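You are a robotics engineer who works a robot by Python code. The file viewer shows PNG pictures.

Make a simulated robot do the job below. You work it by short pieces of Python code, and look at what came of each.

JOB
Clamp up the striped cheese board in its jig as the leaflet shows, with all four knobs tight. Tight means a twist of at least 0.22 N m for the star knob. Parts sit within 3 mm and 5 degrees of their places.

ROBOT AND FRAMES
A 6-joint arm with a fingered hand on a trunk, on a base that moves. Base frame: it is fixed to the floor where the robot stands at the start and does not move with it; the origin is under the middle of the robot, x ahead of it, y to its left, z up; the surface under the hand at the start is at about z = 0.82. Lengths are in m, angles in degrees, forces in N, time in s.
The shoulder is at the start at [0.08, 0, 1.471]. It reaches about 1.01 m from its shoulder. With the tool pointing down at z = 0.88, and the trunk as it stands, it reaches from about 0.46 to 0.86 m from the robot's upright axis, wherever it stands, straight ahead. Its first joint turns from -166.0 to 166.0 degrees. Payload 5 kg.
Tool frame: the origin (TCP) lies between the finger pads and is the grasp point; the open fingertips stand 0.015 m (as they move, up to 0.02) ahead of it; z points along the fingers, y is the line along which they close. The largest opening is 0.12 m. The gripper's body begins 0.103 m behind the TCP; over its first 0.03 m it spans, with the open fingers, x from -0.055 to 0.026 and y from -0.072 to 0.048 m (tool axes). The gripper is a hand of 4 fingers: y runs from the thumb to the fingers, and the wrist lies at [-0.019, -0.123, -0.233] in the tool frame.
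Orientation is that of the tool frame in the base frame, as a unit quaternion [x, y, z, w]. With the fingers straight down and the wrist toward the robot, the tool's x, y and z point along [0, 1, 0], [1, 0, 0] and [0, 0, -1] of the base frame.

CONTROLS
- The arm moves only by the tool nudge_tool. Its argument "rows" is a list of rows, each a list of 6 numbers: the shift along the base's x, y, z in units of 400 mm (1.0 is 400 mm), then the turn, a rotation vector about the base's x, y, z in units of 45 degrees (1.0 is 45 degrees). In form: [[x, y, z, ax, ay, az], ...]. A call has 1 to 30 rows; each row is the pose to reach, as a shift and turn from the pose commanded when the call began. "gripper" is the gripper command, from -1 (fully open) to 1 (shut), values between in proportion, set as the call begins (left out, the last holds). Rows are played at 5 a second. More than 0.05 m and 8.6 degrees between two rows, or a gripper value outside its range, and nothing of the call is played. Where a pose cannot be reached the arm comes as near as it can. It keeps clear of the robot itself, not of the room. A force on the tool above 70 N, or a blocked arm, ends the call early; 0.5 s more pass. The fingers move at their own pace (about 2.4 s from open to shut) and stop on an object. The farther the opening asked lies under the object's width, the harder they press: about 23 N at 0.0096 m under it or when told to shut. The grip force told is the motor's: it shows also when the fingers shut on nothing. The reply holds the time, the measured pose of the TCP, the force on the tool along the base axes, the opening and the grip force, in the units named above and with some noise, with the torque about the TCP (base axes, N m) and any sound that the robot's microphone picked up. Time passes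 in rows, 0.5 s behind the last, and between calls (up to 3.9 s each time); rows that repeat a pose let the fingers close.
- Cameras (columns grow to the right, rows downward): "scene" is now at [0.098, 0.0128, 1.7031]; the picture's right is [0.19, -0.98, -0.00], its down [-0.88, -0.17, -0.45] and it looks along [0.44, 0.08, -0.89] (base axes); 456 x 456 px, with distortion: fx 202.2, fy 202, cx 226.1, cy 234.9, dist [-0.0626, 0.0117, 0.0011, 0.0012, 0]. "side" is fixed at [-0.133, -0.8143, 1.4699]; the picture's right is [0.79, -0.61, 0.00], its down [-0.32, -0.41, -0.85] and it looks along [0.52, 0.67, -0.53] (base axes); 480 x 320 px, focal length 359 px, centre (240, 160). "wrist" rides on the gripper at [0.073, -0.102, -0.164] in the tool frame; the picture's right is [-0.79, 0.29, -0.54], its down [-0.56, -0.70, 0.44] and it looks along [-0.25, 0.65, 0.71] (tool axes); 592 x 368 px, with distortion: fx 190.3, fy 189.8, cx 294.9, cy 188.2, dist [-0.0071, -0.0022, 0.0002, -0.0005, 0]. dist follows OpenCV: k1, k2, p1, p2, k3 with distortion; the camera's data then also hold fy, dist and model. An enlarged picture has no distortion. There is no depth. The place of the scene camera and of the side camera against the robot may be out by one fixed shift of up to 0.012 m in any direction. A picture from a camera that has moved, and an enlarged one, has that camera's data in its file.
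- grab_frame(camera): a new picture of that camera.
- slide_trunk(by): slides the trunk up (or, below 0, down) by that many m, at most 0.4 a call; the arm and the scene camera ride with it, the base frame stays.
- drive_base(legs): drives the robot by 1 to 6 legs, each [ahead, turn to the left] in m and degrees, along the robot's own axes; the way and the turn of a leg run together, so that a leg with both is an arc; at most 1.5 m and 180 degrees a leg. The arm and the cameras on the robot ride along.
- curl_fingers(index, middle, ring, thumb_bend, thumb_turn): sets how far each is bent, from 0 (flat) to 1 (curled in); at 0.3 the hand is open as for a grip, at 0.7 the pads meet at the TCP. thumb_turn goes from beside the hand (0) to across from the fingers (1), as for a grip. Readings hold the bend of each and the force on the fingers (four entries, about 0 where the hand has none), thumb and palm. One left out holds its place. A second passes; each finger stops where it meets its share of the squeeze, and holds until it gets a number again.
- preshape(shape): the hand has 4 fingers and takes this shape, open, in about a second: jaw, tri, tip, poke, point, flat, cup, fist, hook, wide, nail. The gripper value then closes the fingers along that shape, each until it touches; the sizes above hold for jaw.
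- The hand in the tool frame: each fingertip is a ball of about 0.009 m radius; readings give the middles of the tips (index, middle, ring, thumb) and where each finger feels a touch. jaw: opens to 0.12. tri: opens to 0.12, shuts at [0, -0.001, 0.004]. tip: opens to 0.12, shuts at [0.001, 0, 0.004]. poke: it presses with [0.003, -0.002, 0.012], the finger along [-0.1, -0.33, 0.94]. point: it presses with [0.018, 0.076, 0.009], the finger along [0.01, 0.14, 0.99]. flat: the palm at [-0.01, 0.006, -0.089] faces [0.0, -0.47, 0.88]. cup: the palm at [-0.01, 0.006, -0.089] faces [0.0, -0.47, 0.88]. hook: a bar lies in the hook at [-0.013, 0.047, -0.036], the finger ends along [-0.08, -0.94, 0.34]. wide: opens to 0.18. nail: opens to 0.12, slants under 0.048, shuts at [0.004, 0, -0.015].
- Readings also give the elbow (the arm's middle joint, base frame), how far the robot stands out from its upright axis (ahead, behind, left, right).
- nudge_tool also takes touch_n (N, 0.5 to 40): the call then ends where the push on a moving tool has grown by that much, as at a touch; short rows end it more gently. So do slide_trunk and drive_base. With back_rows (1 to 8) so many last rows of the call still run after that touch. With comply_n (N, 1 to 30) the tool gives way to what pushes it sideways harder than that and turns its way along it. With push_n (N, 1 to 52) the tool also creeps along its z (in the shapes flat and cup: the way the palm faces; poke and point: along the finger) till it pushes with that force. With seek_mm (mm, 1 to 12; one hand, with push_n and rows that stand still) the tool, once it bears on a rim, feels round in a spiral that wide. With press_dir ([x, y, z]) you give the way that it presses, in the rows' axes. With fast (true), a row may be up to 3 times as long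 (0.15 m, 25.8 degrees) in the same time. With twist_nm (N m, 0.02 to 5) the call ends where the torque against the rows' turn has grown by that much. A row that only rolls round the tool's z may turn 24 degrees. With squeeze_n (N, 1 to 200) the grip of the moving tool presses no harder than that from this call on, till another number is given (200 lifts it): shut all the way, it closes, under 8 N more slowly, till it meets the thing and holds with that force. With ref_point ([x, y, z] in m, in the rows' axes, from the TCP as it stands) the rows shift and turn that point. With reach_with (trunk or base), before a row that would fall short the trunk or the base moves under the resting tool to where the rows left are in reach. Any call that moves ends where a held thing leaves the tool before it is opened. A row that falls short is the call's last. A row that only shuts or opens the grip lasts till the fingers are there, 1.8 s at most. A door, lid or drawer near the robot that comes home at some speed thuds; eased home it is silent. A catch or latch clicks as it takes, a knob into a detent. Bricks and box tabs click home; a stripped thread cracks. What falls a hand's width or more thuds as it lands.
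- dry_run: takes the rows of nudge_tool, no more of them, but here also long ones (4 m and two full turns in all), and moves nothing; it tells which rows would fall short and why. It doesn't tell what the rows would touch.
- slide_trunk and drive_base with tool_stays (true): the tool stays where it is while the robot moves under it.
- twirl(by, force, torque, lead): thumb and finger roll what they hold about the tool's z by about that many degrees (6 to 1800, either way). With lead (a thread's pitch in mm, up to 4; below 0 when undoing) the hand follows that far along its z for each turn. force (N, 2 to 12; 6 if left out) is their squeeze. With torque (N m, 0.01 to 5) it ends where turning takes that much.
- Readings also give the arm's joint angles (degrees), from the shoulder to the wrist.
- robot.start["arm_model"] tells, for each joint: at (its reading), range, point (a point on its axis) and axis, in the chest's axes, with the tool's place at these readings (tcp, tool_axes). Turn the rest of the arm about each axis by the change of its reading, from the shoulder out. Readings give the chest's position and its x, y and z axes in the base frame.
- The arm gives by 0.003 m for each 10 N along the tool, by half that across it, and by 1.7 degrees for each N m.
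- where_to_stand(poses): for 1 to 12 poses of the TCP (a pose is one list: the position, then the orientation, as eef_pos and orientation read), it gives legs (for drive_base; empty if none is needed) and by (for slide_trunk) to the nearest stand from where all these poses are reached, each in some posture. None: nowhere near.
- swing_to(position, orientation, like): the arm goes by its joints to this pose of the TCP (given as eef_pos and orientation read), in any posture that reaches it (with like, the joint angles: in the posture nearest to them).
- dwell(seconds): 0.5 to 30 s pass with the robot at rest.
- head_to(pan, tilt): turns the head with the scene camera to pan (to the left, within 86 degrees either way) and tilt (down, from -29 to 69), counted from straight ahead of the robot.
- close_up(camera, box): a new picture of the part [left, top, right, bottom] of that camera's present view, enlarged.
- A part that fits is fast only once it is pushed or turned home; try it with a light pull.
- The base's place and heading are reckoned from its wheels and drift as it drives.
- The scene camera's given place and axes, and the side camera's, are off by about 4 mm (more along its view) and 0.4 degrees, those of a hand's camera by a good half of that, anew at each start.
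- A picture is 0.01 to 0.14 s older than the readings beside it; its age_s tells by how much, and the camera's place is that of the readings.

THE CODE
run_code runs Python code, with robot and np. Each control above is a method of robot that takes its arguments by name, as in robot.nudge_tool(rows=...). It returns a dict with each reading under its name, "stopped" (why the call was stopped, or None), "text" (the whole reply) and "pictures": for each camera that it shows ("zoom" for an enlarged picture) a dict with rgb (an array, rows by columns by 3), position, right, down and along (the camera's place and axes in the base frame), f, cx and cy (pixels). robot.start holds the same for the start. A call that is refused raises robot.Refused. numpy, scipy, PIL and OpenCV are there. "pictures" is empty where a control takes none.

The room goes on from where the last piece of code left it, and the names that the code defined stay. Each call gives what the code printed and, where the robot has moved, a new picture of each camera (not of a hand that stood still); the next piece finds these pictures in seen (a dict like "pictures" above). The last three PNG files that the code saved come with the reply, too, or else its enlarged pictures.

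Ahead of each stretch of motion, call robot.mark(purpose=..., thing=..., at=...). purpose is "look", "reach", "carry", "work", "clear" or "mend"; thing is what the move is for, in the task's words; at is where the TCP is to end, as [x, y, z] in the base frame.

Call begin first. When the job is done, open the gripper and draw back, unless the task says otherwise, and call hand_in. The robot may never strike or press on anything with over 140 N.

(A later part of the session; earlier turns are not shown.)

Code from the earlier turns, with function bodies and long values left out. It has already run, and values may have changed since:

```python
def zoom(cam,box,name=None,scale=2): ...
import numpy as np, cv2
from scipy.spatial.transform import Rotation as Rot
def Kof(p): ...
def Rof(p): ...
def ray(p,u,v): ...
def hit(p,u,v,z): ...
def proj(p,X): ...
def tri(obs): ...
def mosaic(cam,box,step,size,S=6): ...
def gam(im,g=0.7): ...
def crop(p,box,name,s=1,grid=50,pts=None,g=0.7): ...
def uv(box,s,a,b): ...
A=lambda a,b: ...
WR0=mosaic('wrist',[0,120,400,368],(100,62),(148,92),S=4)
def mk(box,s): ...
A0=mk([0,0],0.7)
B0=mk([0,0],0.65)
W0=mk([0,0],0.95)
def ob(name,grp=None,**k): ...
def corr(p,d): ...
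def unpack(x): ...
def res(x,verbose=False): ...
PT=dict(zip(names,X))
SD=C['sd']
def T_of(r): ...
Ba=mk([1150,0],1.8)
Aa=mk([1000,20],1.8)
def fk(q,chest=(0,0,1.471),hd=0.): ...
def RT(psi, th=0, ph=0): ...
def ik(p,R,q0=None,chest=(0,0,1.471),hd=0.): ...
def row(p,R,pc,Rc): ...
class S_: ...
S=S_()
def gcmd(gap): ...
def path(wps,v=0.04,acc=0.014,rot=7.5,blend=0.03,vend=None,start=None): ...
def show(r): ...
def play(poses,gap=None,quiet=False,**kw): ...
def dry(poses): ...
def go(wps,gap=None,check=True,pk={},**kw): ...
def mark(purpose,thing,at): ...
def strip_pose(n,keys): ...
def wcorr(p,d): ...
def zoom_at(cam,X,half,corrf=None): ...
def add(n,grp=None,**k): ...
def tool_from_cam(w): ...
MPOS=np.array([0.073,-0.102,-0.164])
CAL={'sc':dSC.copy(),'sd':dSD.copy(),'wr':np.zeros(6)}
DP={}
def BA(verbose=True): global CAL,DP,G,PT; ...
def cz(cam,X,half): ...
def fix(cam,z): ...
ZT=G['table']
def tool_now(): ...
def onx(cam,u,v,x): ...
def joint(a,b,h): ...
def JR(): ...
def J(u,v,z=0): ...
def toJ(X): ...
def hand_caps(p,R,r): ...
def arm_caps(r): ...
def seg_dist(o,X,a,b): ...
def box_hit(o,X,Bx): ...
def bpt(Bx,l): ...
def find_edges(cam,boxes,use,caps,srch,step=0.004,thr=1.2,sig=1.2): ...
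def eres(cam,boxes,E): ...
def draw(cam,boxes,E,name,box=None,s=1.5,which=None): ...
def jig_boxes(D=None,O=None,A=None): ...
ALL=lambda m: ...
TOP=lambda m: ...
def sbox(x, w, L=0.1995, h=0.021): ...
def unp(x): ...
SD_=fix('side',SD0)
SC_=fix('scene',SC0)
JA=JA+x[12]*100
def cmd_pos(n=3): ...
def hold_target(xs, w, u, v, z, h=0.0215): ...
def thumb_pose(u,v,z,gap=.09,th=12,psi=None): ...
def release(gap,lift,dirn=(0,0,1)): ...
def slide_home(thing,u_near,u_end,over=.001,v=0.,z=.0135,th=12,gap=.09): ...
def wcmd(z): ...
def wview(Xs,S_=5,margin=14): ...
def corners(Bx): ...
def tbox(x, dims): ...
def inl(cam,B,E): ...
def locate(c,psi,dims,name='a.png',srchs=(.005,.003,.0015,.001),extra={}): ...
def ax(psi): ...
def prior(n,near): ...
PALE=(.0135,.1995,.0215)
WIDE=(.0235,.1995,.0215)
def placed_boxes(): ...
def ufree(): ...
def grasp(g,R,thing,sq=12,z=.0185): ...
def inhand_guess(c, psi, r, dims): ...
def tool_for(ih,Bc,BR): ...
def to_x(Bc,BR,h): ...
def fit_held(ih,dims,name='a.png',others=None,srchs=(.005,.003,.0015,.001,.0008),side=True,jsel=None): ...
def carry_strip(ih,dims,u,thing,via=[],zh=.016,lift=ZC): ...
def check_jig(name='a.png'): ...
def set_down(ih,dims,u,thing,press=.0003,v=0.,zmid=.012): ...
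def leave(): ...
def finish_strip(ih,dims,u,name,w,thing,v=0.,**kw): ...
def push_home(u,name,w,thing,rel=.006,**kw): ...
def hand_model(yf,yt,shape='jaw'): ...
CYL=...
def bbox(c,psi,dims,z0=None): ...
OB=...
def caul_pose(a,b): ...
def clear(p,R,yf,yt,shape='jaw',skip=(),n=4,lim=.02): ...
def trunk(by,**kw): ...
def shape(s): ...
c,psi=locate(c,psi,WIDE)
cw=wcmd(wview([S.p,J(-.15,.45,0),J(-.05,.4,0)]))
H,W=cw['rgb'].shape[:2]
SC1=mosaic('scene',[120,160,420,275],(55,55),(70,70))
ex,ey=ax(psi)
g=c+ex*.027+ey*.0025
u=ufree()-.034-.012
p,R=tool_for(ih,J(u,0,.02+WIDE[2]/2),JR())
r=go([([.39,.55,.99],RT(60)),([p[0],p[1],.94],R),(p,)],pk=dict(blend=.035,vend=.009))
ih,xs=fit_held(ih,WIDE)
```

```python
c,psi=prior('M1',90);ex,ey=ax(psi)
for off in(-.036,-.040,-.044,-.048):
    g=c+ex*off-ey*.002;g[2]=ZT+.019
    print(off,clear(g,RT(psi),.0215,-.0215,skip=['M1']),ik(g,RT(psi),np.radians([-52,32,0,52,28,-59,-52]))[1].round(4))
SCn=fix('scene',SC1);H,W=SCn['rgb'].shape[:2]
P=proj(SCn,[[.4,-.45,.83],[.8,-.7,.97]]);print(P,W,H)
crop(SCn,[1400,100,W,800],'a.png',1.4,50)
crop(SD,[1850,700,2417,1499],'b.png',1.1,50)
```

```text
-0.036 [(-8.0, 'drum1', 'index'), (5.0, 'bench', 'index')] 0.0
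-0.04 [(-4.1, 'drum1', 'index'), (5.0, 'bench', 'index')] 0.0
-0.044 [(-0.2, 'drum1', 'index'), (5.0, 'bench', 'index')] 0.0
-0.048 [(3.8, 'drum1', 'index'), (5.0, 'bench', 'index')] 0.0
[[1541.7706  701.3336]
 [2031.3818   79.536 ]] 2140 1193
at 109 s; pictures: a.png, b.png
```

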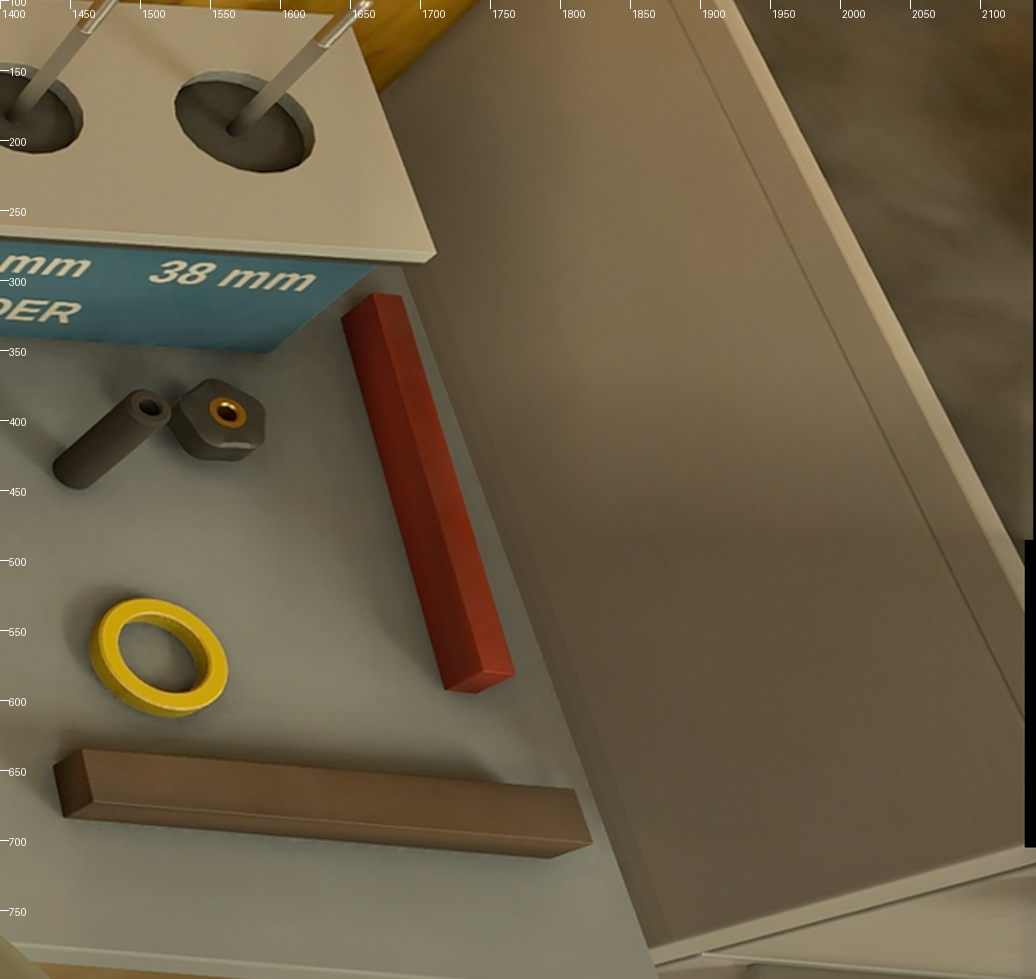

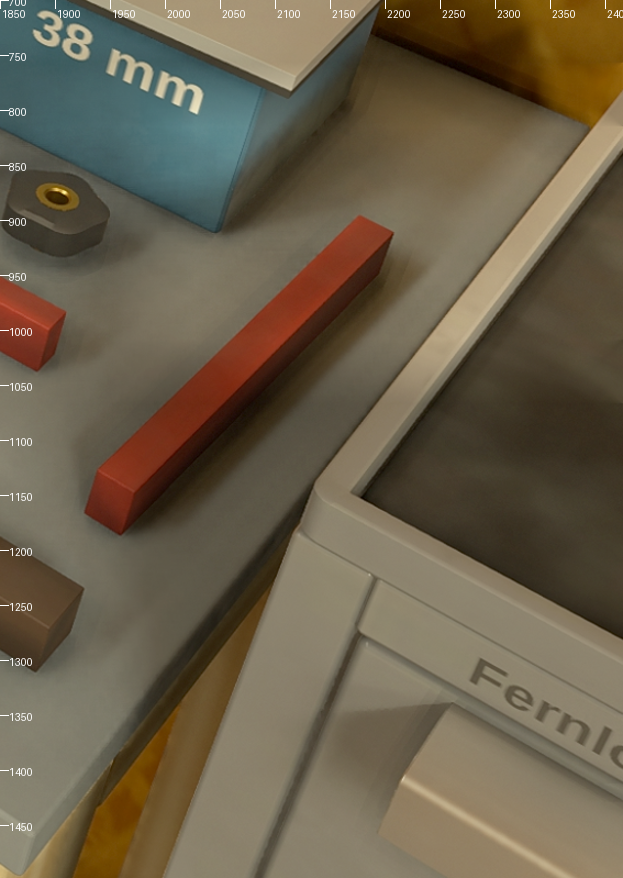

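```python
def plane(cam,a,b):
    n=np.cross(ray(cam,*a),ray(cam,*b));n/=np.linalg.norm(n);return n,n@cam['position']
Ua=mk([1400,100],1.4);Ub=mk([1850,700],1.1)
n1,d1=plane(SCn,Ua(713,0),Ua(1030,603));n2,d2=plane(SD_,Ub(318,480),Ub(623,92))
for xx in(.45,.6,.75):print('cabinet edge',np.linalg.solve(np.array([n1,n2,[1,0,0]]),[d1,d2,xx]))
c=np.array([.4054,.5883,ZT]);psi=95.44;ex,ey=ax(psi);g=c-ex*.049-ey*.002
mark('reach','third pale strip',[g[0],g[1],ZT+.019])
r=go(leave()+[([g[0],g[1],.945],RT(psi)),([g[0],g[1],ZT+.075],)],gap=.024,pk=dict(blend=.02))
tool_now();c,psi=locate(c,psi,PALE)
cw=wcmd(wview([S.p,PT['drum1'],[.41,.62,.82]]));H,W=cw['rgb'].shape[:2]
crop(cw,[0,0,W,H],'b.png',min(900/W,700/H),0,pts=proj(cw,[PT['drum1']]))
```

```text
cabinet edge [ 0.45   -0.6565  0.9727]
cabinet edge [ 0.6    -0.641   0.9711]
cabinet edge [ 0.75   -0.6255  0.9696]
time=112.7 eef_pos=[0.4553, 0.5907, 0.8955] contact_force=[0.6, 0.0, -0.2] wrist_torque=[-0.02, 0.0, 0.02] finger_gap=0.024 grasp_force=0.2 finger forces=[0.0, 0.1, 0.1, 0.0, 0.0, 0.1] 
   extra {"joints allow a turn about the tool's z of": [110.0, -20.0]}
cam-cmd [-1.   0.2 -2. ] eef-cmd [ 0.9 -0.3 -0.9] rot [ 0.13  0.23 -0.16]
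located [0.4058 0.5879] 95.33 shift mm [ 0.4 -0.4] inliers (158, 158)
at 113 s; pictures: scene, wrist, side, a.png, b.png
```

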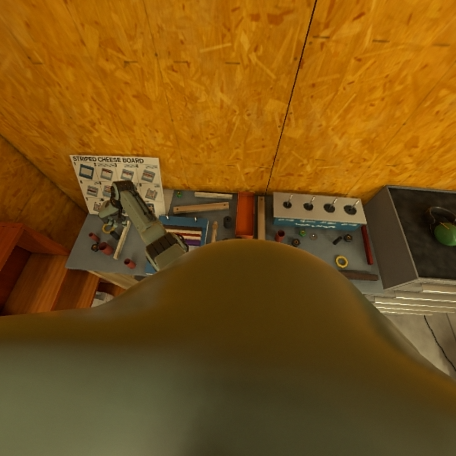

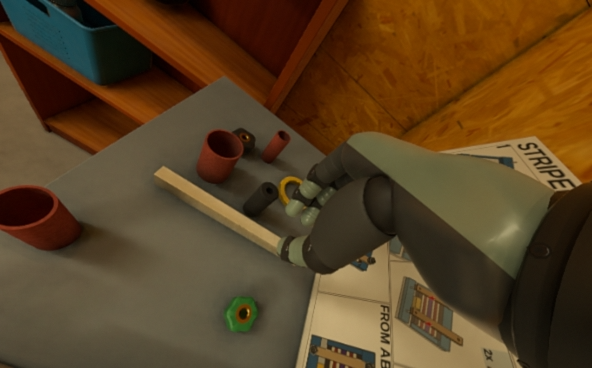

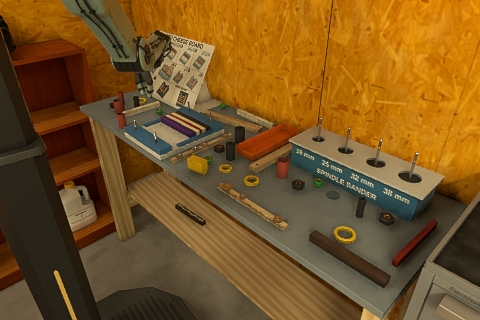

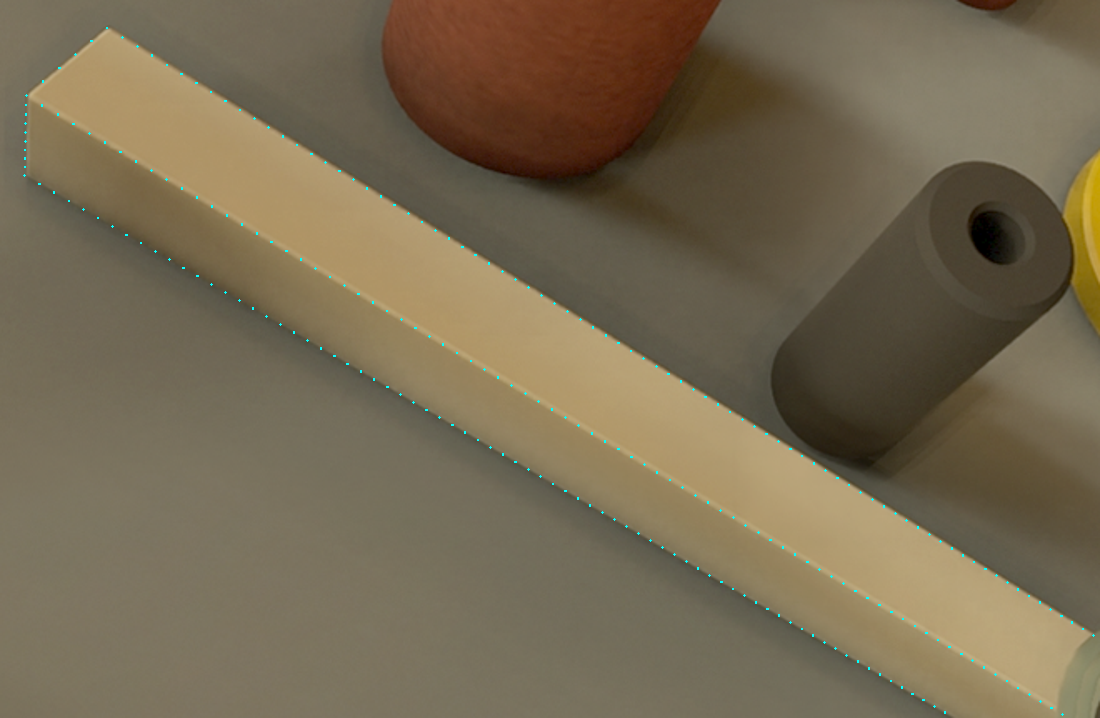

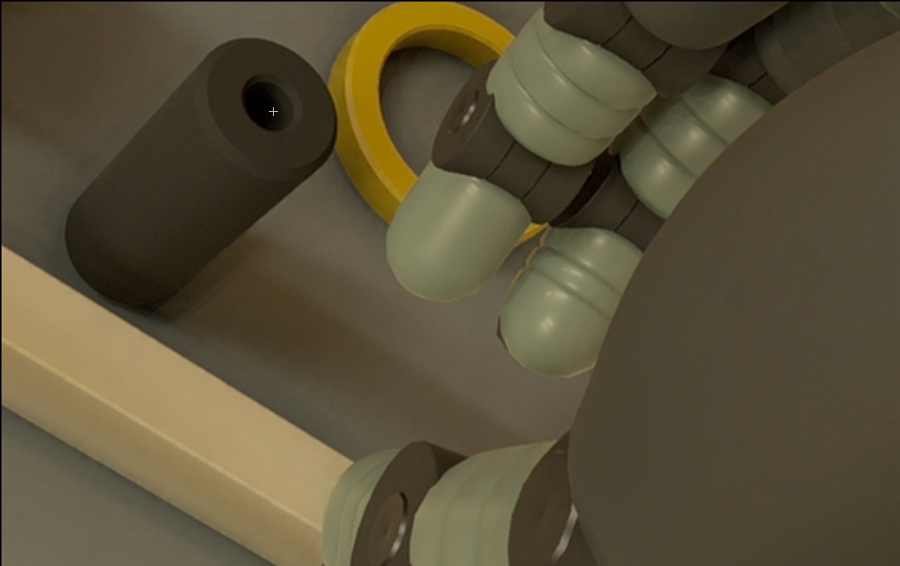

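```python
ex,ey=ax(psi);g=c-ex*.049-ey*.002
r=grasp(g,RT(psi),'third pale strip',sq=14,z=.0185)
ih=inhand_guess(c,psi,r,PALE);print(ih)
u=ufree()-.036-.007
p,R=tool_for(ih,J(u,0,.022+PALE[2]/2),JR());print(R[:,1])
mark('carry','third pale strip',p-[0,0,.022])
r=go([(S.p-ey*.008+[0,0,.11],),([p[0],p[1],.95],R),(p,)],pk=dict(blend=.025,vend=.009))
OB.pop('M1')
ih,xs=fit_held(ih,PALE);tool_now()
```

```text
time=114.2 eef_pos=[0.4538, 0.591, 0.84] contact_force=[0.4, 0.4, -0.8] wrist_torque=[0.0, 0.0, 0.0] finger_gap=0.024 grasp_force=0.0 finger forces=[0.1, 0.1, 0.0, 0.0, 0.0, 0.0] 
   extra {"joints allow a turn about the tool's z of": [100.0, 0.0]}
time=115.3 eef_pos=[0.4538, 0.5908, 0.8398] contact_force=[0.9, -0.9, -0.5] wrist_torque=[0.0, -0.01, -0.02] finger_gap=0.0103 grasp_force=14.7 finger forces=[6.0, 1.9, 1.5, 0.0, 9.4, 0.0] 
   extra {'mean force': [0.24, -0.02, 0.42], 'touch': [[0.0082, 0.0068, 0.0053], [-0.0141, 0.0053, 0.0042], [-0.0346, 0.0033, -0.0004], [-0.0005, -0.0075, 0.0041]], "joints allow a turn about the tool's z of": [100.0, 0.0]}
(array([0.049 , 0.0034, 0.0077]), array([[-0.0813,  0.9967,  0.    ],
       [ 0.9967,  0.0813,  0.    ],
       [ 0.    ,  0.    , -1.    ]]))
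[0.9832 0.1823 0.    ]
time=119.5 eef_pos=[0.3929, 0.2523, 0.8785] contact_force=[0.1, 0.5, -0.1] wrist_torque=[-0.03, 0.01, 0.0] finger_gap=0.0094 grasp_force=13.6 finger forces=[8.5, 3.1, 2.3, 0.0, 13.9, 0.0] 
   extra {'touch': [[0.0094, 0.0079, 0.0045], [-0.0135, 0.0056, 0.0035], [-0.0351, 0.0042, 0.0003], [0.0001, -0.0068, 0.0032]], "joints allow a turn about the tool's z of": [60.0, -130.0]}
held u,v,z [-129.8   -0.9   20.4] yaw,pitch,roll [-0.35 -1.34  2.53] cam [-0.5  0.3 -1.  -0.6 -6.6 -1. ] inl (297, 336) (220, 220) (104, 117)
cam-cmd [ 0.7  0.7 -0.8] eef-cmd [ 1.1 -0.8 -0.8] rot [ 0.05 -0.18 -0.2 ]
at 120 s; pictures: scene, wrist, side, a.png
```

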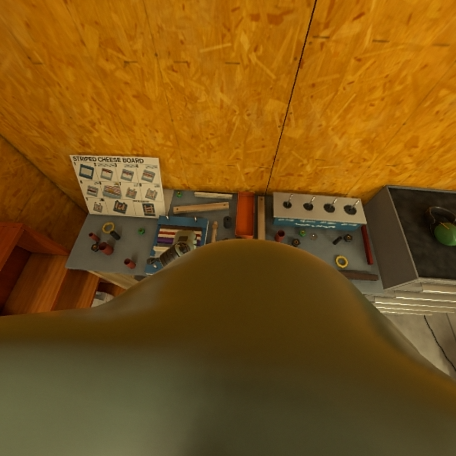

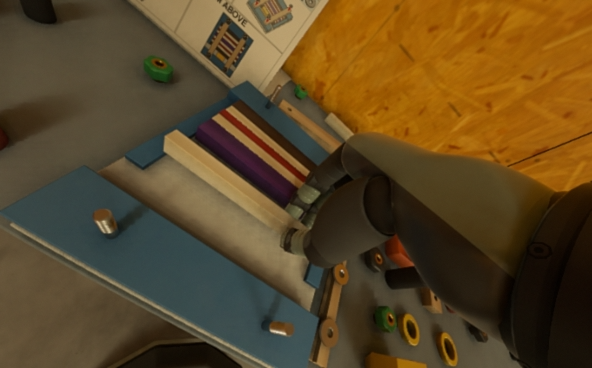

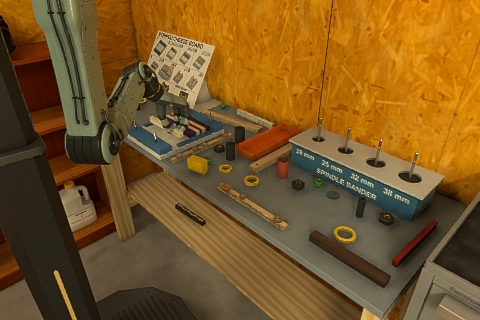

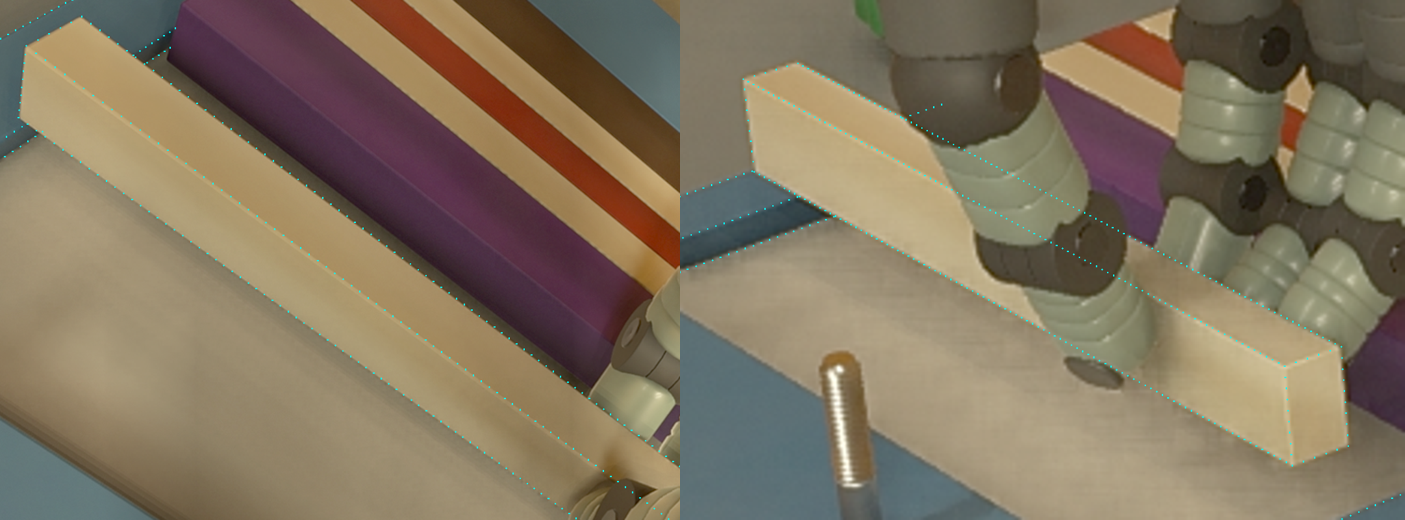

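```python
finish_strip(ih,PALE,u,'M1',.014,'third pale strip',v=0.)
```

```text
time=121.8 eef_pos=[0.3906, 0.2536, 0.8573] contact_force=[0.0, -0.8, 1.2] wrist_torque=[-0.02, 0.01, 0.0] finger_gap=0.0095 grasp_force=14.3 finger forces=[8.6, 3.1, 2.4, 0.0, 14.2, 0.0] 
   extra {'touch': [[0.0085, 0.0084, 0.0051], [-0.0137, 0.0061, 0.004], [-0.0355, 0.0035, 0.0002], [-0.0003, -0.007, 0.0035]], "joints allow a turn about the tool's z of": [70.0, -140.0]}
time=123.8 eef_pos=[0.388, 0.2546, 0.8822] contact_force=[0.1, 0.4, 0.2] wrist_torque=[0.02, -0.03, -0.02] finger_gap=0.0196 grasp_force=0.0 finger forces=[0.0, 0.0, 0.1, 0.1, 0.0, 0.0] 
   extra {"joints allow a turn about the tool's z of": [70.0, -130.0]}
time=127.7 eef_pos=[0.459, 0.31, 0.8661] contact_force=[-1.4, -0.2, 0.7] wrist_torque=[0.0, 0.05, -0.01] finger_gap=0.0908 grasp_force=0.1 finger forces=[0.0, 0.0, 0.0, 0.1, 1.5, 0.0] 
   extra {'touch': [None, None, None, [-0.0006, -0.0482, 0.0047]], "joints allow a turn about the tool's z of": [90.0, -170.0]}
7 10 [[0.0076, 0.054, 0.0046], [-0.0141, 0.0541, 0.0051], [-0.0359, 0.055, 0.0002], [0.0, -0.0569, 0.0027]] thumb [-112.8    0.    14.3]
at 128 s; pictures: scene, wrist, side, a.png
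```

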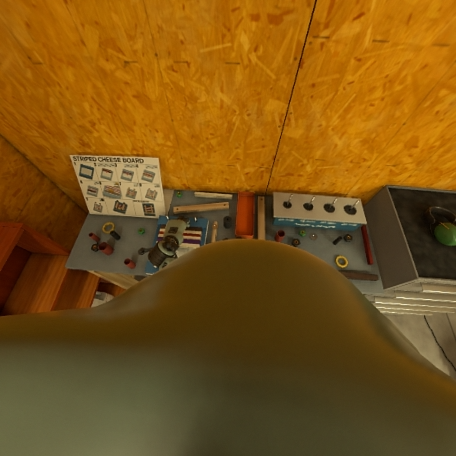

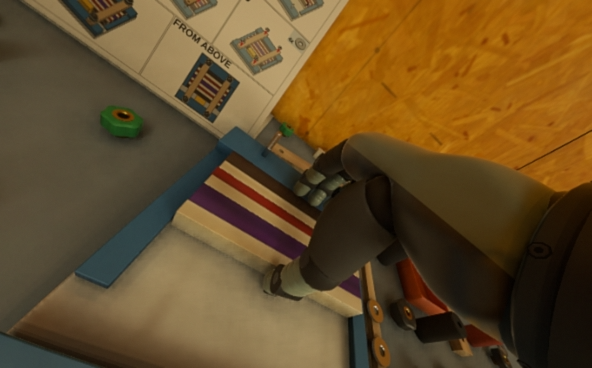

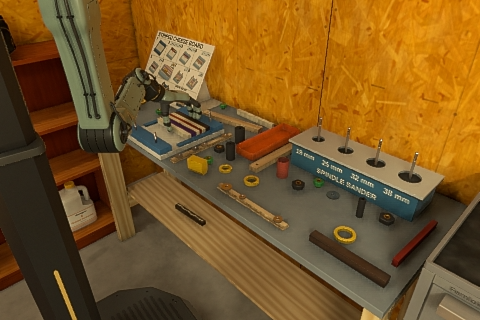

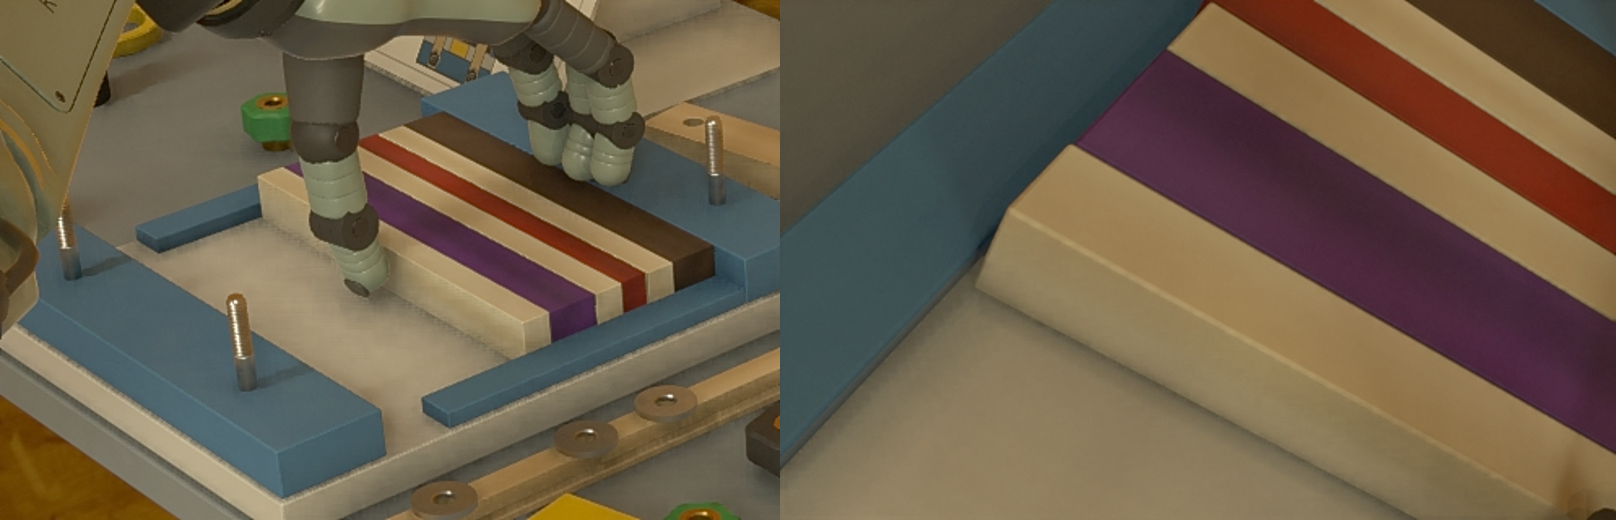

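```python
OB['cab']=bbox([.66+.026,-.635-.249],5.9,(.55,.5,.972),0)
c,psi=prior('R2',-90);ex,ey=ax(psi);g=c.copy();g[2]=ZT+.0195
print(c,psi,clear(g,RT(psi,2),.0205,-.0205,'tip',skip=['R2'],lim=.04))
for dz in(.1,.125,.15):print(dz,[np.degrees(a).round(0) if i==0 else round(a,4) for i,a in enumerate(ik(g,RT(psi,2),np.radians([43,45,0,40,-38,-50,68]),(0,0,1.471-dz)))])
mark('reach','second red strip',g)
r=go(leave(),pk=dict(blend=.02))
shape('tip')
r=go([([.50,0,.97],RT(-15,2)),([.55,-.40,1.03],RT(-70,2)),([g[0],g[1],1.03],RT(psi,2))],gap=.024,pk=dict(blend=.04))
trunk(-.14)
tool_now();c,psi=locate(c,psi,PALE)
cs=cz('side',S.p,45);crop(cs,[0,0,480,320],'b.png',1.8,0)
```

```text
[ 0.5953 -0.5725  0.8425] -86.89237381845595 [(6.2, 'bench', 'index'), (18.0, 'cab', 'middle'), (28.8, 'K4', 'thumb')]
0.1 [array([ 42.,  46.,   0.,  42., -30., -62.,  53.]), np.float64(0.0)]
0.125 [array([ 42.,  46.,   0.,  48., -29., -66.,  50.]), np.float64(0.0)]
0.15 [array([ 42.,  46.,   0.,  52., -28., -70.,  48.]), np.float64(0.0)]
time=128.9 eef_pos=[0.4324, 0.3078, 0.9364] contact_force=[0.1, 0.3, 0.4] wrist_torque=[-0.02, 0.0, -0.02] finger_gap=0.0893 grasp_force=0.1 finger forces=[0.1, 0.1, 0.1, 0.0, 0.0, 0.0] 
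   extra {"joints allow a turn about the tool's z of": [60.0, -130.0]}
time=129.8 eef_pos=[0.4324, 0.3076, 0.9361] contact_force=[-0.2, 0.3, 0.4] wrist_torque=[0.02, 0.01, -0.03] finger_gap=0.1194 grasp_force=0.2 finger forces=[0.0, 0.0, 0.1, 0.1, 0.0, 0.1] 
time=135.5 eef_pos=[0.5948, -0.5726, 1.0303] contact_force=[-0.1, -0.2, -1.0] wrist_torque=[0.0, 0.02, 0.01] finger_gap=0.0263 grasp_force=0.0 finger forces=[0.1, 0.1, 0.0, 0.1, 0.0, 0.0] 
   extra {"joints allow a turn about the tool's z of": [30.0, -90.0]}
time=137.7 eef_pos=[0.5938, -0.573, 0.8914] contact_force=[0.1, 0.3, 0.0] wrist_torque=[-0.01, 0.01, -0.02] finger_gap=0.0263 grasp_force=0.0 finger forces=[0.0, 0.0, 0.1, 0.0, 0.0, 0.0] 
trunk [-0.61, 0.23] cmd-exp [-0.8 -1.   0.3]
cam-cmd [ 0.7 -0.6  1.3] eef-cmd [-0.6  0.5  1.1] rot [-0.04 -0.13 -0.12]
located [ 0.5943 -0.5728] -86.84 shift mm [-0.9 -0.2] inliers (87, 87)
at 138 s; pictures: scene, wrist, side, a.png, b.png
```

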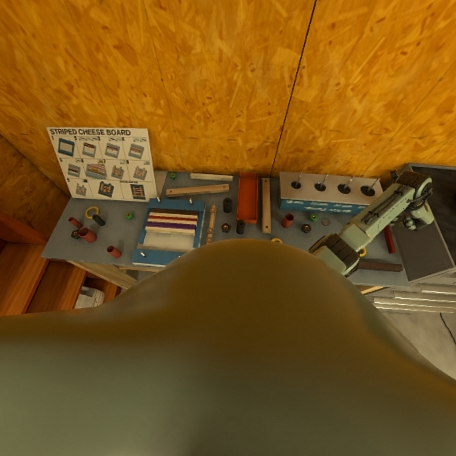

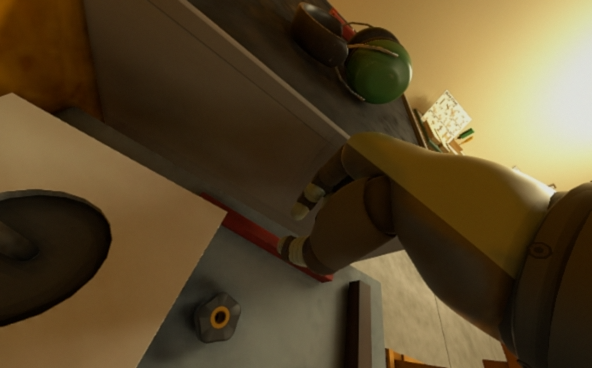

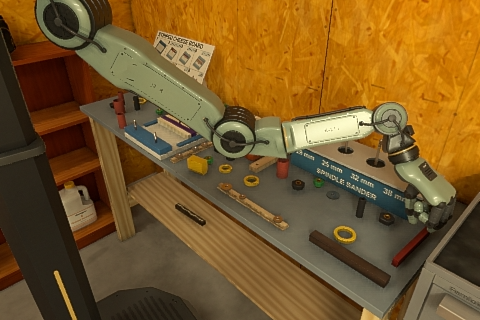

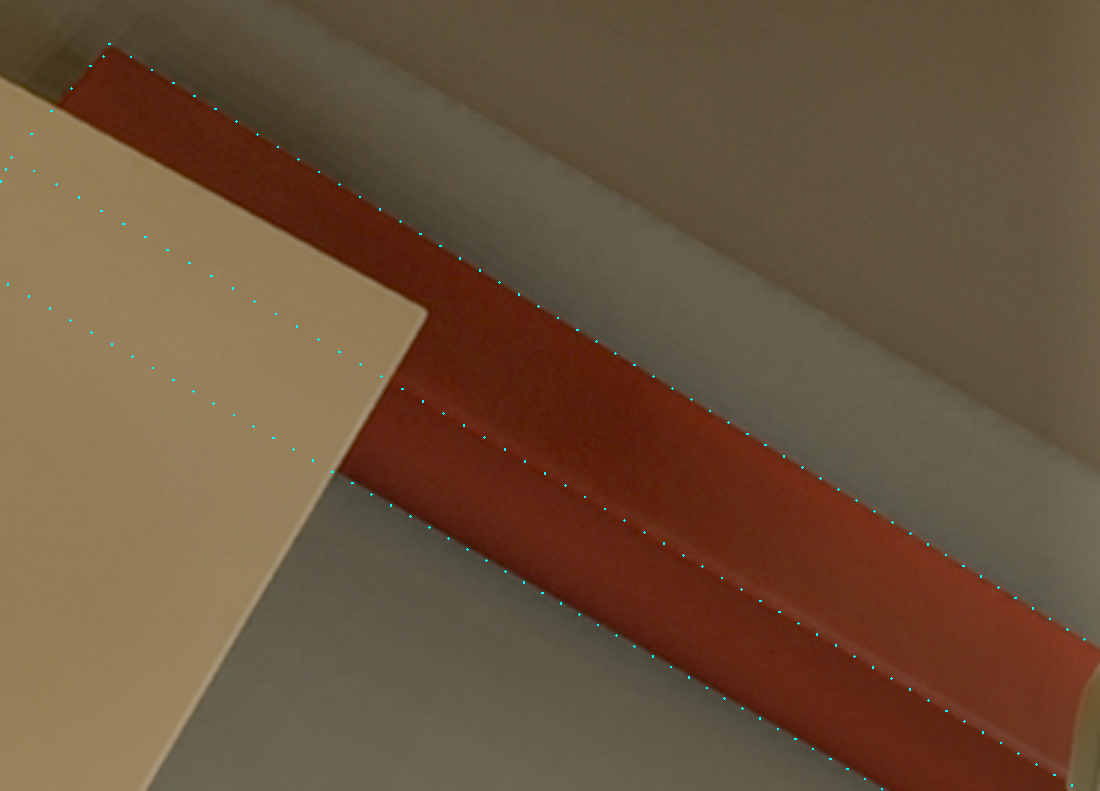

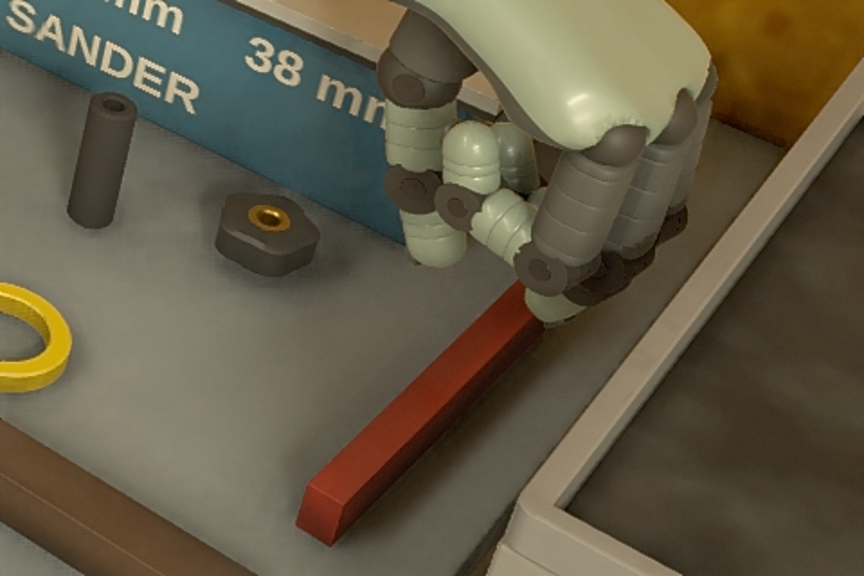

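```python
sp,e=tri([(SD_,*B0(1352,323)),(SC_,*A0(1335,157))]);print(sp,e)
ex,ey=ax(psi);g=c-ex*.001;g[2]=ZT+.0195;R=RT(psi,2)
cam=g+R@MPOS;print('camera',cam,'distance',np.linalg.norm(cam-sp))
assert np.linalg.norm(cam-sp)>.04
for k in range(4):
    v=JR()@np.array([0,1,0.])*.104*k;CYL['sp%d'%k]=((sp+v)[:2],.005,sp[2]-ZT)
r=grasp(g,R,'second red strip',sq=14,z=.0195);print(r['fingertips'])
ih=inhand_guess(c,psi,r,PALE);ih=(ih[0]*[1,0,1],Rot.from_euler('z',-3,degrees=True).as_matrix()@ih[1]);print(ih)
u=ufree()-.028-.007
mark('carry','second red strip',J(u,0,.0195))
trunk(.14)
p,R=tool_for(ih,J(u,0,.022+PALE[2]/2),JR());print(R[:,1])
r=go([([.53,-.42,.975],RT(-75,2)),([.50,0,.955],RT(-10,0)),([p[0],p[1],.945],R),(p,)],pk=dict(blend=.035,vend=.009))
OB.pop('R2')
ih,xs=fit_held(ih,PALE);tool_now()
```

```text
[ 0.7231 -0.4613  0.9847] [0.0009 0.0009]
camera [ 0.6603 -0.4613  1.0012] distance 0.06497140434356677
time=139.3 eef_pos=[0.5926, -0.5726, 0.8401] contact_force=[-0.8, 0.4, -0.2] wrist_torque=[-0.04, -0.01, 0.01] finger_gap=0.0263 grasp_force=0.1 finger forces=[0.1, 0.0, 0.0, 0.0, 0.1, 0.0] 
   extra {"joints allow a turn about the tool's z of": [20.0, -80.0]}
time=140.8 eef_pos=[0.5928, -0.5725, 0.8401] contact_force=[0.8, 1.2, -0.5] wrist_torque=[0.02, 0.01, 0.01] finger_gap=0.0123 grasp_force=14.0 finger forces=[11.6, 0.1, 0.1, 0.0, 11.6, 0.0] 
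   extra {'mean force': [0.24, -0.26, 0.18], 'touch': [[0.0025, 0.0063, 0.0035], None, None, [-0.0002, -0.0067, 0.0029]], "joints allow a turn about the tool's z of": [20.0, -80.0]}
[[0.0022, 0.0136, 0.0034], [-0.0107, -0.005, -0.0617], [-0.0332, -0.0085, -0.0711], [-0.0001, -0.0136, 0.0027]]
(array([ 0.001 , -0.    ,  0.0087]), array([[ 0.0523,  0.9986,  0.0018],
       [ 0.998 , -0.0523,  0.0349],
       [ 0.0349, -0.    , -0.9994]]))
time=143.1 eef_pos=[0.5926, -0.5724, 0.9798] contact_force=[0.8, 0.2, -1.2] wrist_torque=[0.0, 0.01, 0.0] finger_gap=0.0123 grasp_force=14.0 finger forces=[12.0, 0.0, 0.0, 0.0, 11.9, 0.0] 
   extra {'touch': [[0.0023, 0.007, 0.0045], None, None, [0.0009, -0.007, 0.0025]]}
trunk [-0.75, 0.09] cmd-exp [-0.9  0.3 -0.3]
[0.9982 0.0495 0.0349]
time=149.1 eef_pos=[0.3794, 0.3009, 0.8793] contact_force=[0.5, 0.5, -0.9] wrist_torque=[0.03, -0.01, 0.0] finger_gap=0.0113 grasp_force=14.2 finger forces=[11.6, 0.0, 0.1, 0.0, 11.7, 0.0] 
   extra {'touch': [[0.0031, 0.0068, 0.0035], None, None, [0.0029, -0.0066, 0.0028]], "joints allow a turn about the tool's z of": [50.0, -140.0]}
held u,v,z [-136.8    2.6   20.9] yaw,pitch,roll [-1.27  0.47  1.71] cam [-0.4  0.5 -2.3  3.  -6.5 -3.4] inl (278, 307) (153, 156) (93, 133)
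cam-cmd [-0.5 -0.4 -0.8] eef-cmd [-0.5  0.6 -1. ] rot [ 0.19  0.21 -0.2 ]
at 149 s; pictures: scene, wrist, side, a.png
```

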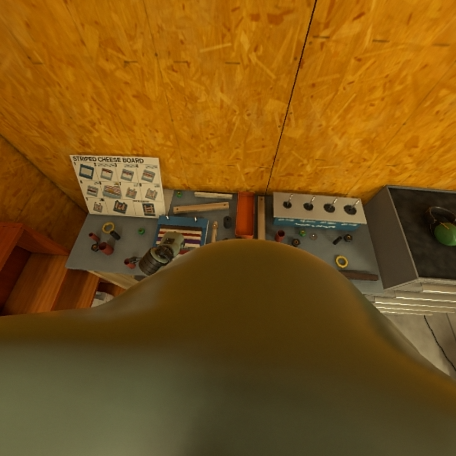

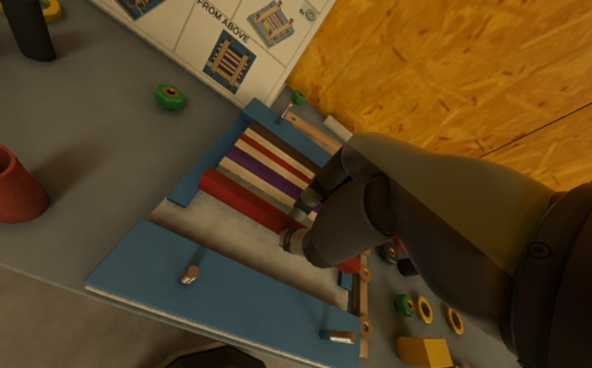

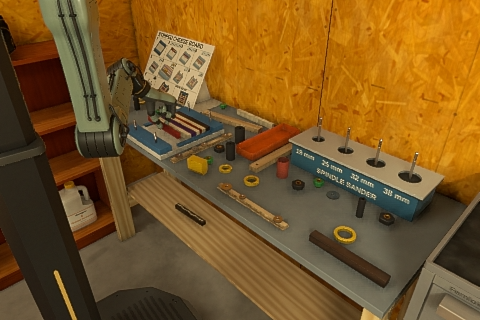

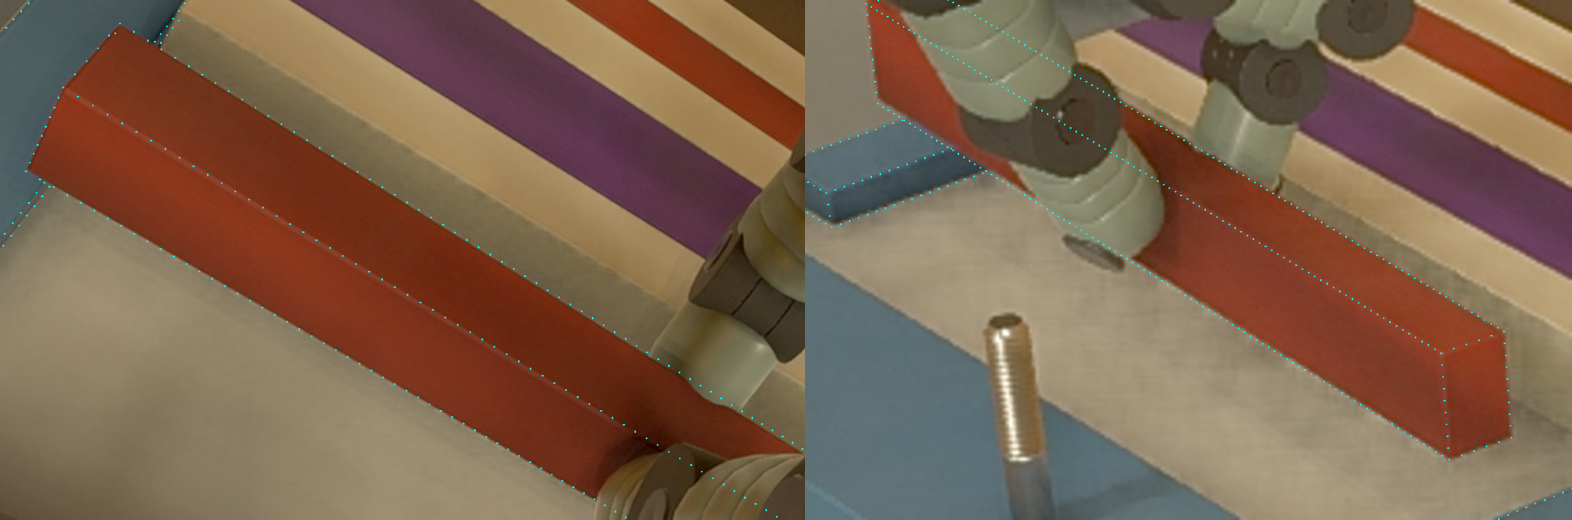

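```python
finish_strip(ih,PALE,u,'R2',.014,'second red strip',v=0.,rel=.009)
```

```text
time=151.2 eef_pos=[0.3788, 0.2969, 0.8591] contact_force=[0.1, 0.1, 0.7] wrist_torque=[0.01, 0.06, -0.03] finger_gap=0.0113 grasp_force=14.3 finger forces=[11.7, 0.1, 0.0, 0.0, 12.1, 0.0] 
   extra {'touch': [[0.0031, 0.0068, 0.005], None, None, [0.002, -0.0068, 0.0037]], "joints allow a turn about the tool's z of": [60.0, -150.0]}
time=153.3 eef_pos=[0.378, 0.2976, 0.884] contact_force=[-0.1, 0.0, -0.2] wrist_torque=[0.03, 0.01, 0.02] finger_gap=0.0231 grasp_force=0.1 finger forces=[0.1, 0.1, 0.0, 0.1, 0.0, 0.1] 
   extra {"joints allow a turn about the tool's z of": [60.0, -140.0]}
time=156.4 eef_pos=[0.4443, 0.3081, 0.8667] contact_force=[-1.0, -0.5, -0.3] wrist_torque=[0.0, 0.03, 0.02] finger_gap=0.0941 grasp_force=0.0 finger forces=[0.0, 0.0, 0.0, 0.0, 1.4, 0.1] 
   extra {'touch': [None, None, None, [0.0005, -0.0487, 0.0058]], "joints allow a turn about the tool's z of": [90.0, -170.0]}
5 9 [[-0.0003, 0.054, 0.005], [-0.0119, -0.0049, -0.0559], [-0.0328, -0.0082, -0.0648], [0.0002, -0.0568, 0.0041]] thumb [-126.4    0.2   13. ]
at 156 s; pictures: scene, wrist, side, a.png
```

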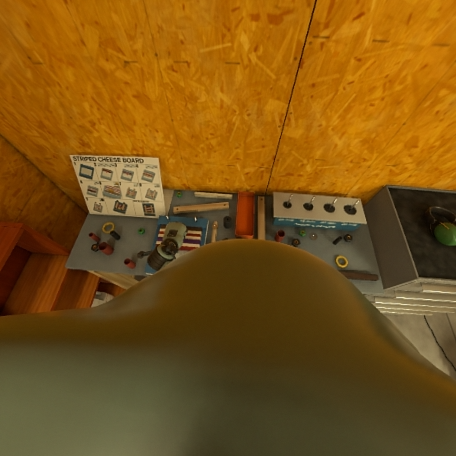

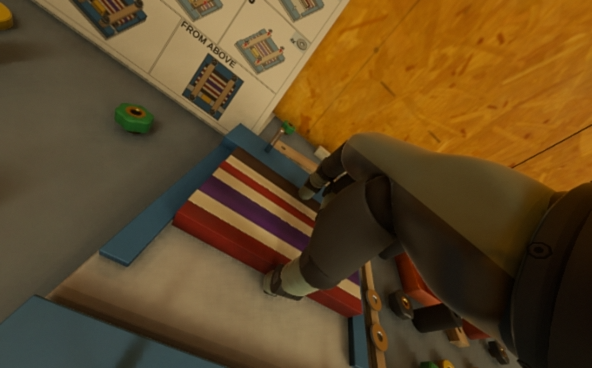

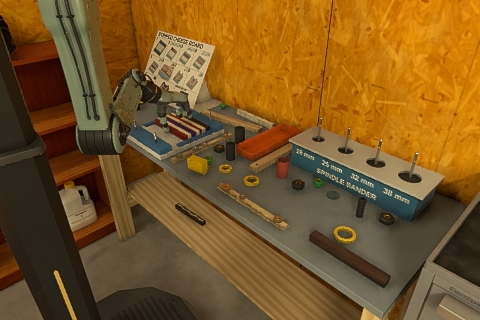

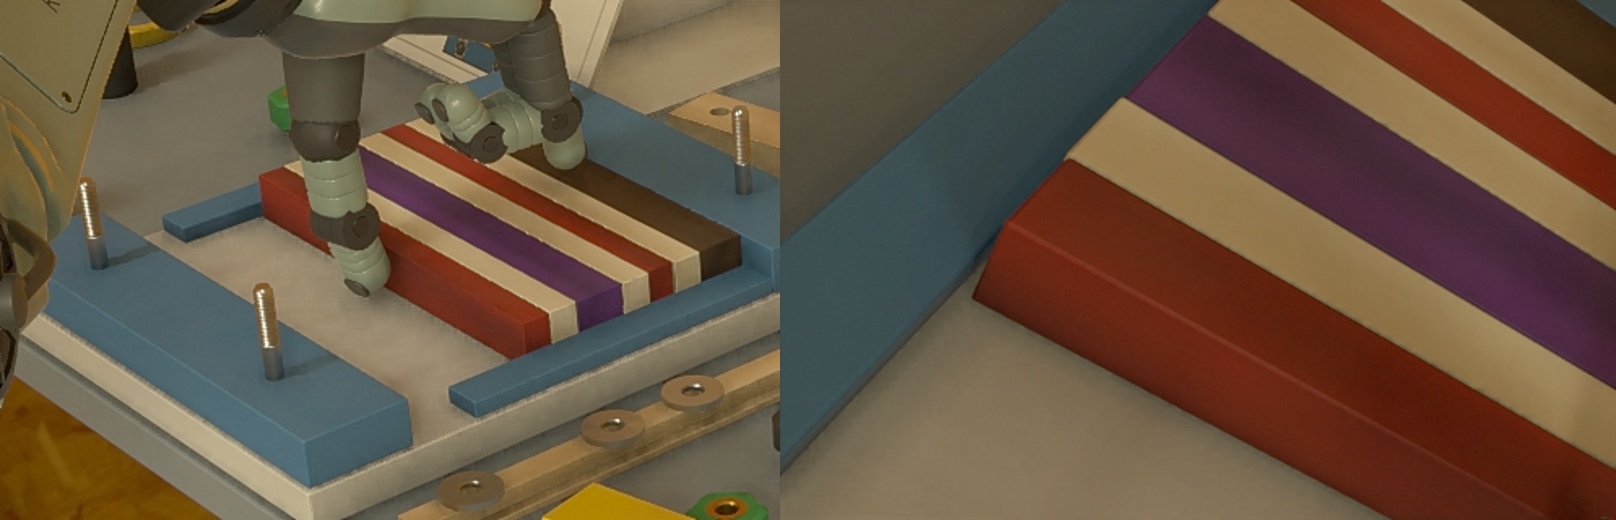

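```python
p0_,R0_=np.array([.5945,-.5735,.8903]),RT(-86.9,2);Ua=mk([0,0],1.8)
print('ring pip',onx(cs,*Ua(541,270),-.045),'dip',onx(cs,*Ua(457,206),-.044),'mcp',onx(cs,*Ua(615,145),-.038),'mid pip',onx(cs,*Ua(604,272),-.024))
WRc=corr(wcorr(WR0,CAL['wr']),DP[0])
wp=np.array([tri([(SD_,*Ba(361,270)),(SC_,*Aa(394,82)),(WRc,*W0(797,213))])[0],tri([(SD_,*Ba(424,537)),(SC_,*Aa(454,218)),(WRc,*W0(829,325))])[0],tri([(SD_,*Ba(615,181)),(WRc,*W0(1025,261))])[0],tri([(SD_,*Ba(134,324)),(SC_,*Aa(168,144))])[0]])
c,psi=prior('M4',0);print(c,psi,(wp-c)@JR()[:,0])
wd=np.mean((wp-c)@JR()[:,0]);OB['wall']=bbox(c+JR()[:,0]*(wd+.25),JA,(.5,3,2),0)
for th in(4,7,10):
  for gap in(.034,.04,.046):
    ex,ey=ax(psi);R=RT(psi,th);yf=gap/2+.008
    g=c+ey*.019;g[2]=ZT+.0155+.0005*th/4;g=g-R@np.array([0,yf,.004])
    print(th,gap,((g-c)@ey*1000).round(1),g[2].round(4),clear(g,R,yf,-yf-.001,'tip',lim=.02),clear(g,R,.0136,-.0136,'tip',skip=['M4'],n=3))
```

```text
ring pip [-0.045   0.0271 -0.0421] dip [-0.044  -0.0042 -0.0506] mcp [-0.038   0.0352 -0.0957] mid pip [-0.024   0.04   -0.0371]
[0.7419 0.2098 0.8424] 5.426553566755814 [0.0379 0.0368 0.0371 0.0379]
4 0.034 -6.2 0.8396 [(-6.5, 'wall', 'middle'), (3.3, 'M4', 'index'), (3.9, 'bench', 'thumb'), (8.9, 'C1', 'thumb')] [(-6.5, 'wall', 'middle'), (4.8, 'bench', 'thumb'), (16.1, 'C1', 'thumb')]
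4 0.04 -9.2 0.8394 [(-3.5, 'wall', 'middle'), (3.3, 'M4', 'index'), (3.5, 'bench', 'thumb'), (4.3, 'C1', 'thumb')] [(-3.5, 'wall', 'middle'), (4.6, 'bench', 'thumb'), (13.9, 'C1', 'thumb')]
4 0.046 -12.2 0.8392 [(-0.5, 'wall', 'middle'), (-0.5, 'C1', 'thumb'), (3.1, 'bench', 'thumb'), (3.3, 'M4', 'index')] [(-0.5, 'wall', 'middle'), (4.4, 'bench', 'thumb'), (11.5, 'C1', 'thumb')]
7 0.034 -6.3 0.8387 [(-3.8, 'wall', 'middle'), (1.7, 'bench', 'thumb'), (3.4, 'M4', 'index'), (6.8, 'C1', 'thumb')] [(-3.8, 'wall', 'middle'), (3.2, 'bench', 'thumb'), (13.7, 'C1', 'thumb')]
7 0.04 -9.3 0.8383 [(-0.9, 'wall', 'middle'), (0.9, 'bench', 'thumb'), (2.3, 'C1', 'thumb'), (3.4, 'M4', 'index')] [(-0.9, 'wall', 'middle'), (2.8, 'bench', 'thumb'), (11.3, 'C1', 'thumb')]
7 0.046 -12.3 0.8379 [(-2.4, 'C1', 'thumb'), (0.2, 'bench', 'thumb'), (2.1, 'wall', 'middle'), (3.4, 'M4', 'index')] [(2.1, 'wall', 'middle'), (2.4, 'bench', 'thumb'), (9.0, 'C1', 'thumb')]
10 0.034 -6.3 0.8377 [(-1.2, 'wall', 'middle'), (-0.6, 'bench', 'thumb'), (3.4, 'M4', 'index'), (4.6, 'C1', 'thumb')] [(-1.2, 'wall', 'middle'), (1.5, 'bench', 'thumb'), (11.0, 'C1', 'thumb')]
10 0.04 -9.3 0.8372 [(-1.7, 'bench', 'thumb'), (0.1, 'C1', 'thumb'), (1.8, 'wall', 'middle'), (3.4, 'M4', 'index')] [(1.0, 'bench', 'thumb'), (1.8, 'wall', 'middle'), (8.7, 'C1', 'thumb')]
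10 0.046 -12.2 0.8367 [(-4.5, 'C1', 'thumb'), (-2.7, 'bench', 'thumb'), (3.3, 'M4', 'index'), (4.7, 'wall', 'middle')] [(0.5, 'bench', 'thumb'), (4.7, 'wall', 'middle'), (6.4, 'C1', 'thumb')]
at 156 s; pictures: none, as the robot has not moved
```

```python
ex,ey=ax(psi);R=RT(psi,2);g=c-ey*.020;g[2]=ZT+.0195
print(clear(g,R,.039,-.016,'tip',lim=.02),clear(g,R,.0136,-.0136,'tip',skip=['M4']))
mark('reach','fourth pale strip',g)
h=g-ey*.008
r=go(leave()+[([.62,.22,.95],R),([h[0],h[1],.925],),([h[0],h[1],.88],)],gap=.016,pk=dict(blend=.025))
r=robot.curl_fingers(index=.50);S.r=r;show(r);print(r['fingertips'],r['bend'])
tool_now();c,psi=locate(c,psi,PALE)
cs=cz('side',S.p+[0,0,.02],40);crop(cs,[0,0,480,320],'b.png',2,0)
```

```text
[(3.2, 'M4', 'index'), (5.6, 'wall', 'middle'), (6.1, 'C1', 'thumb'), (6.4, 'bench', 'thumb')] [(5.6, 'wall', 'middle'), (6.0, 'bench', 'index'), (7.6, 'C1', 'thumb')]
time=159.5 eef_pos=[0.7155, 0.208, 0.8802] contact_force=[0.3, -0.8, -0.2] wrist_torque=[-0.03, 0.0, 0.0] finger_gap=0.0204 grasp_force=1.1 finger forces=[0.0, 0.1, 0.0, 0.0, 0.1, 0.1] 
   extra {"joints allow a turn about the tool's z of": [80.0, -80.0]}
time=160.8 eef_pos=[0.7151, 0.2083, 0.8802] contact_force=[0.0, 0.5, -0.2] wrist_torque=[0.04, -0.03, -0.01] finger_gap=0.0422 grasp_force=0.2 finger forces=[0.0, 0.0, 0.0, 0.0, 0.1, 0.0] 
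   extra {'mean force': [0.14, -0.03, 0.19]}
[[0.0071, 0.0353, 0.0034], [-0.0122, -0.0035, -0.0551], [-0.0326, -0.0088, -0.064], [0.0, -0.0213, 0.0029]] [0.53, 0.93, 0.95, 0.61, 1.0]
cam-cmd [-0.1  1.3  0.4] eef-cmd [1.1 1.1 0.2] rot [ 0.22  0.11 -0.07]
located [0.7407 0.2087] 5.19 shift mm [-1.1 -1.1] inliers (131, 131)
at 161 s; pictures: scene, wrist, side, a.png, b.png
```

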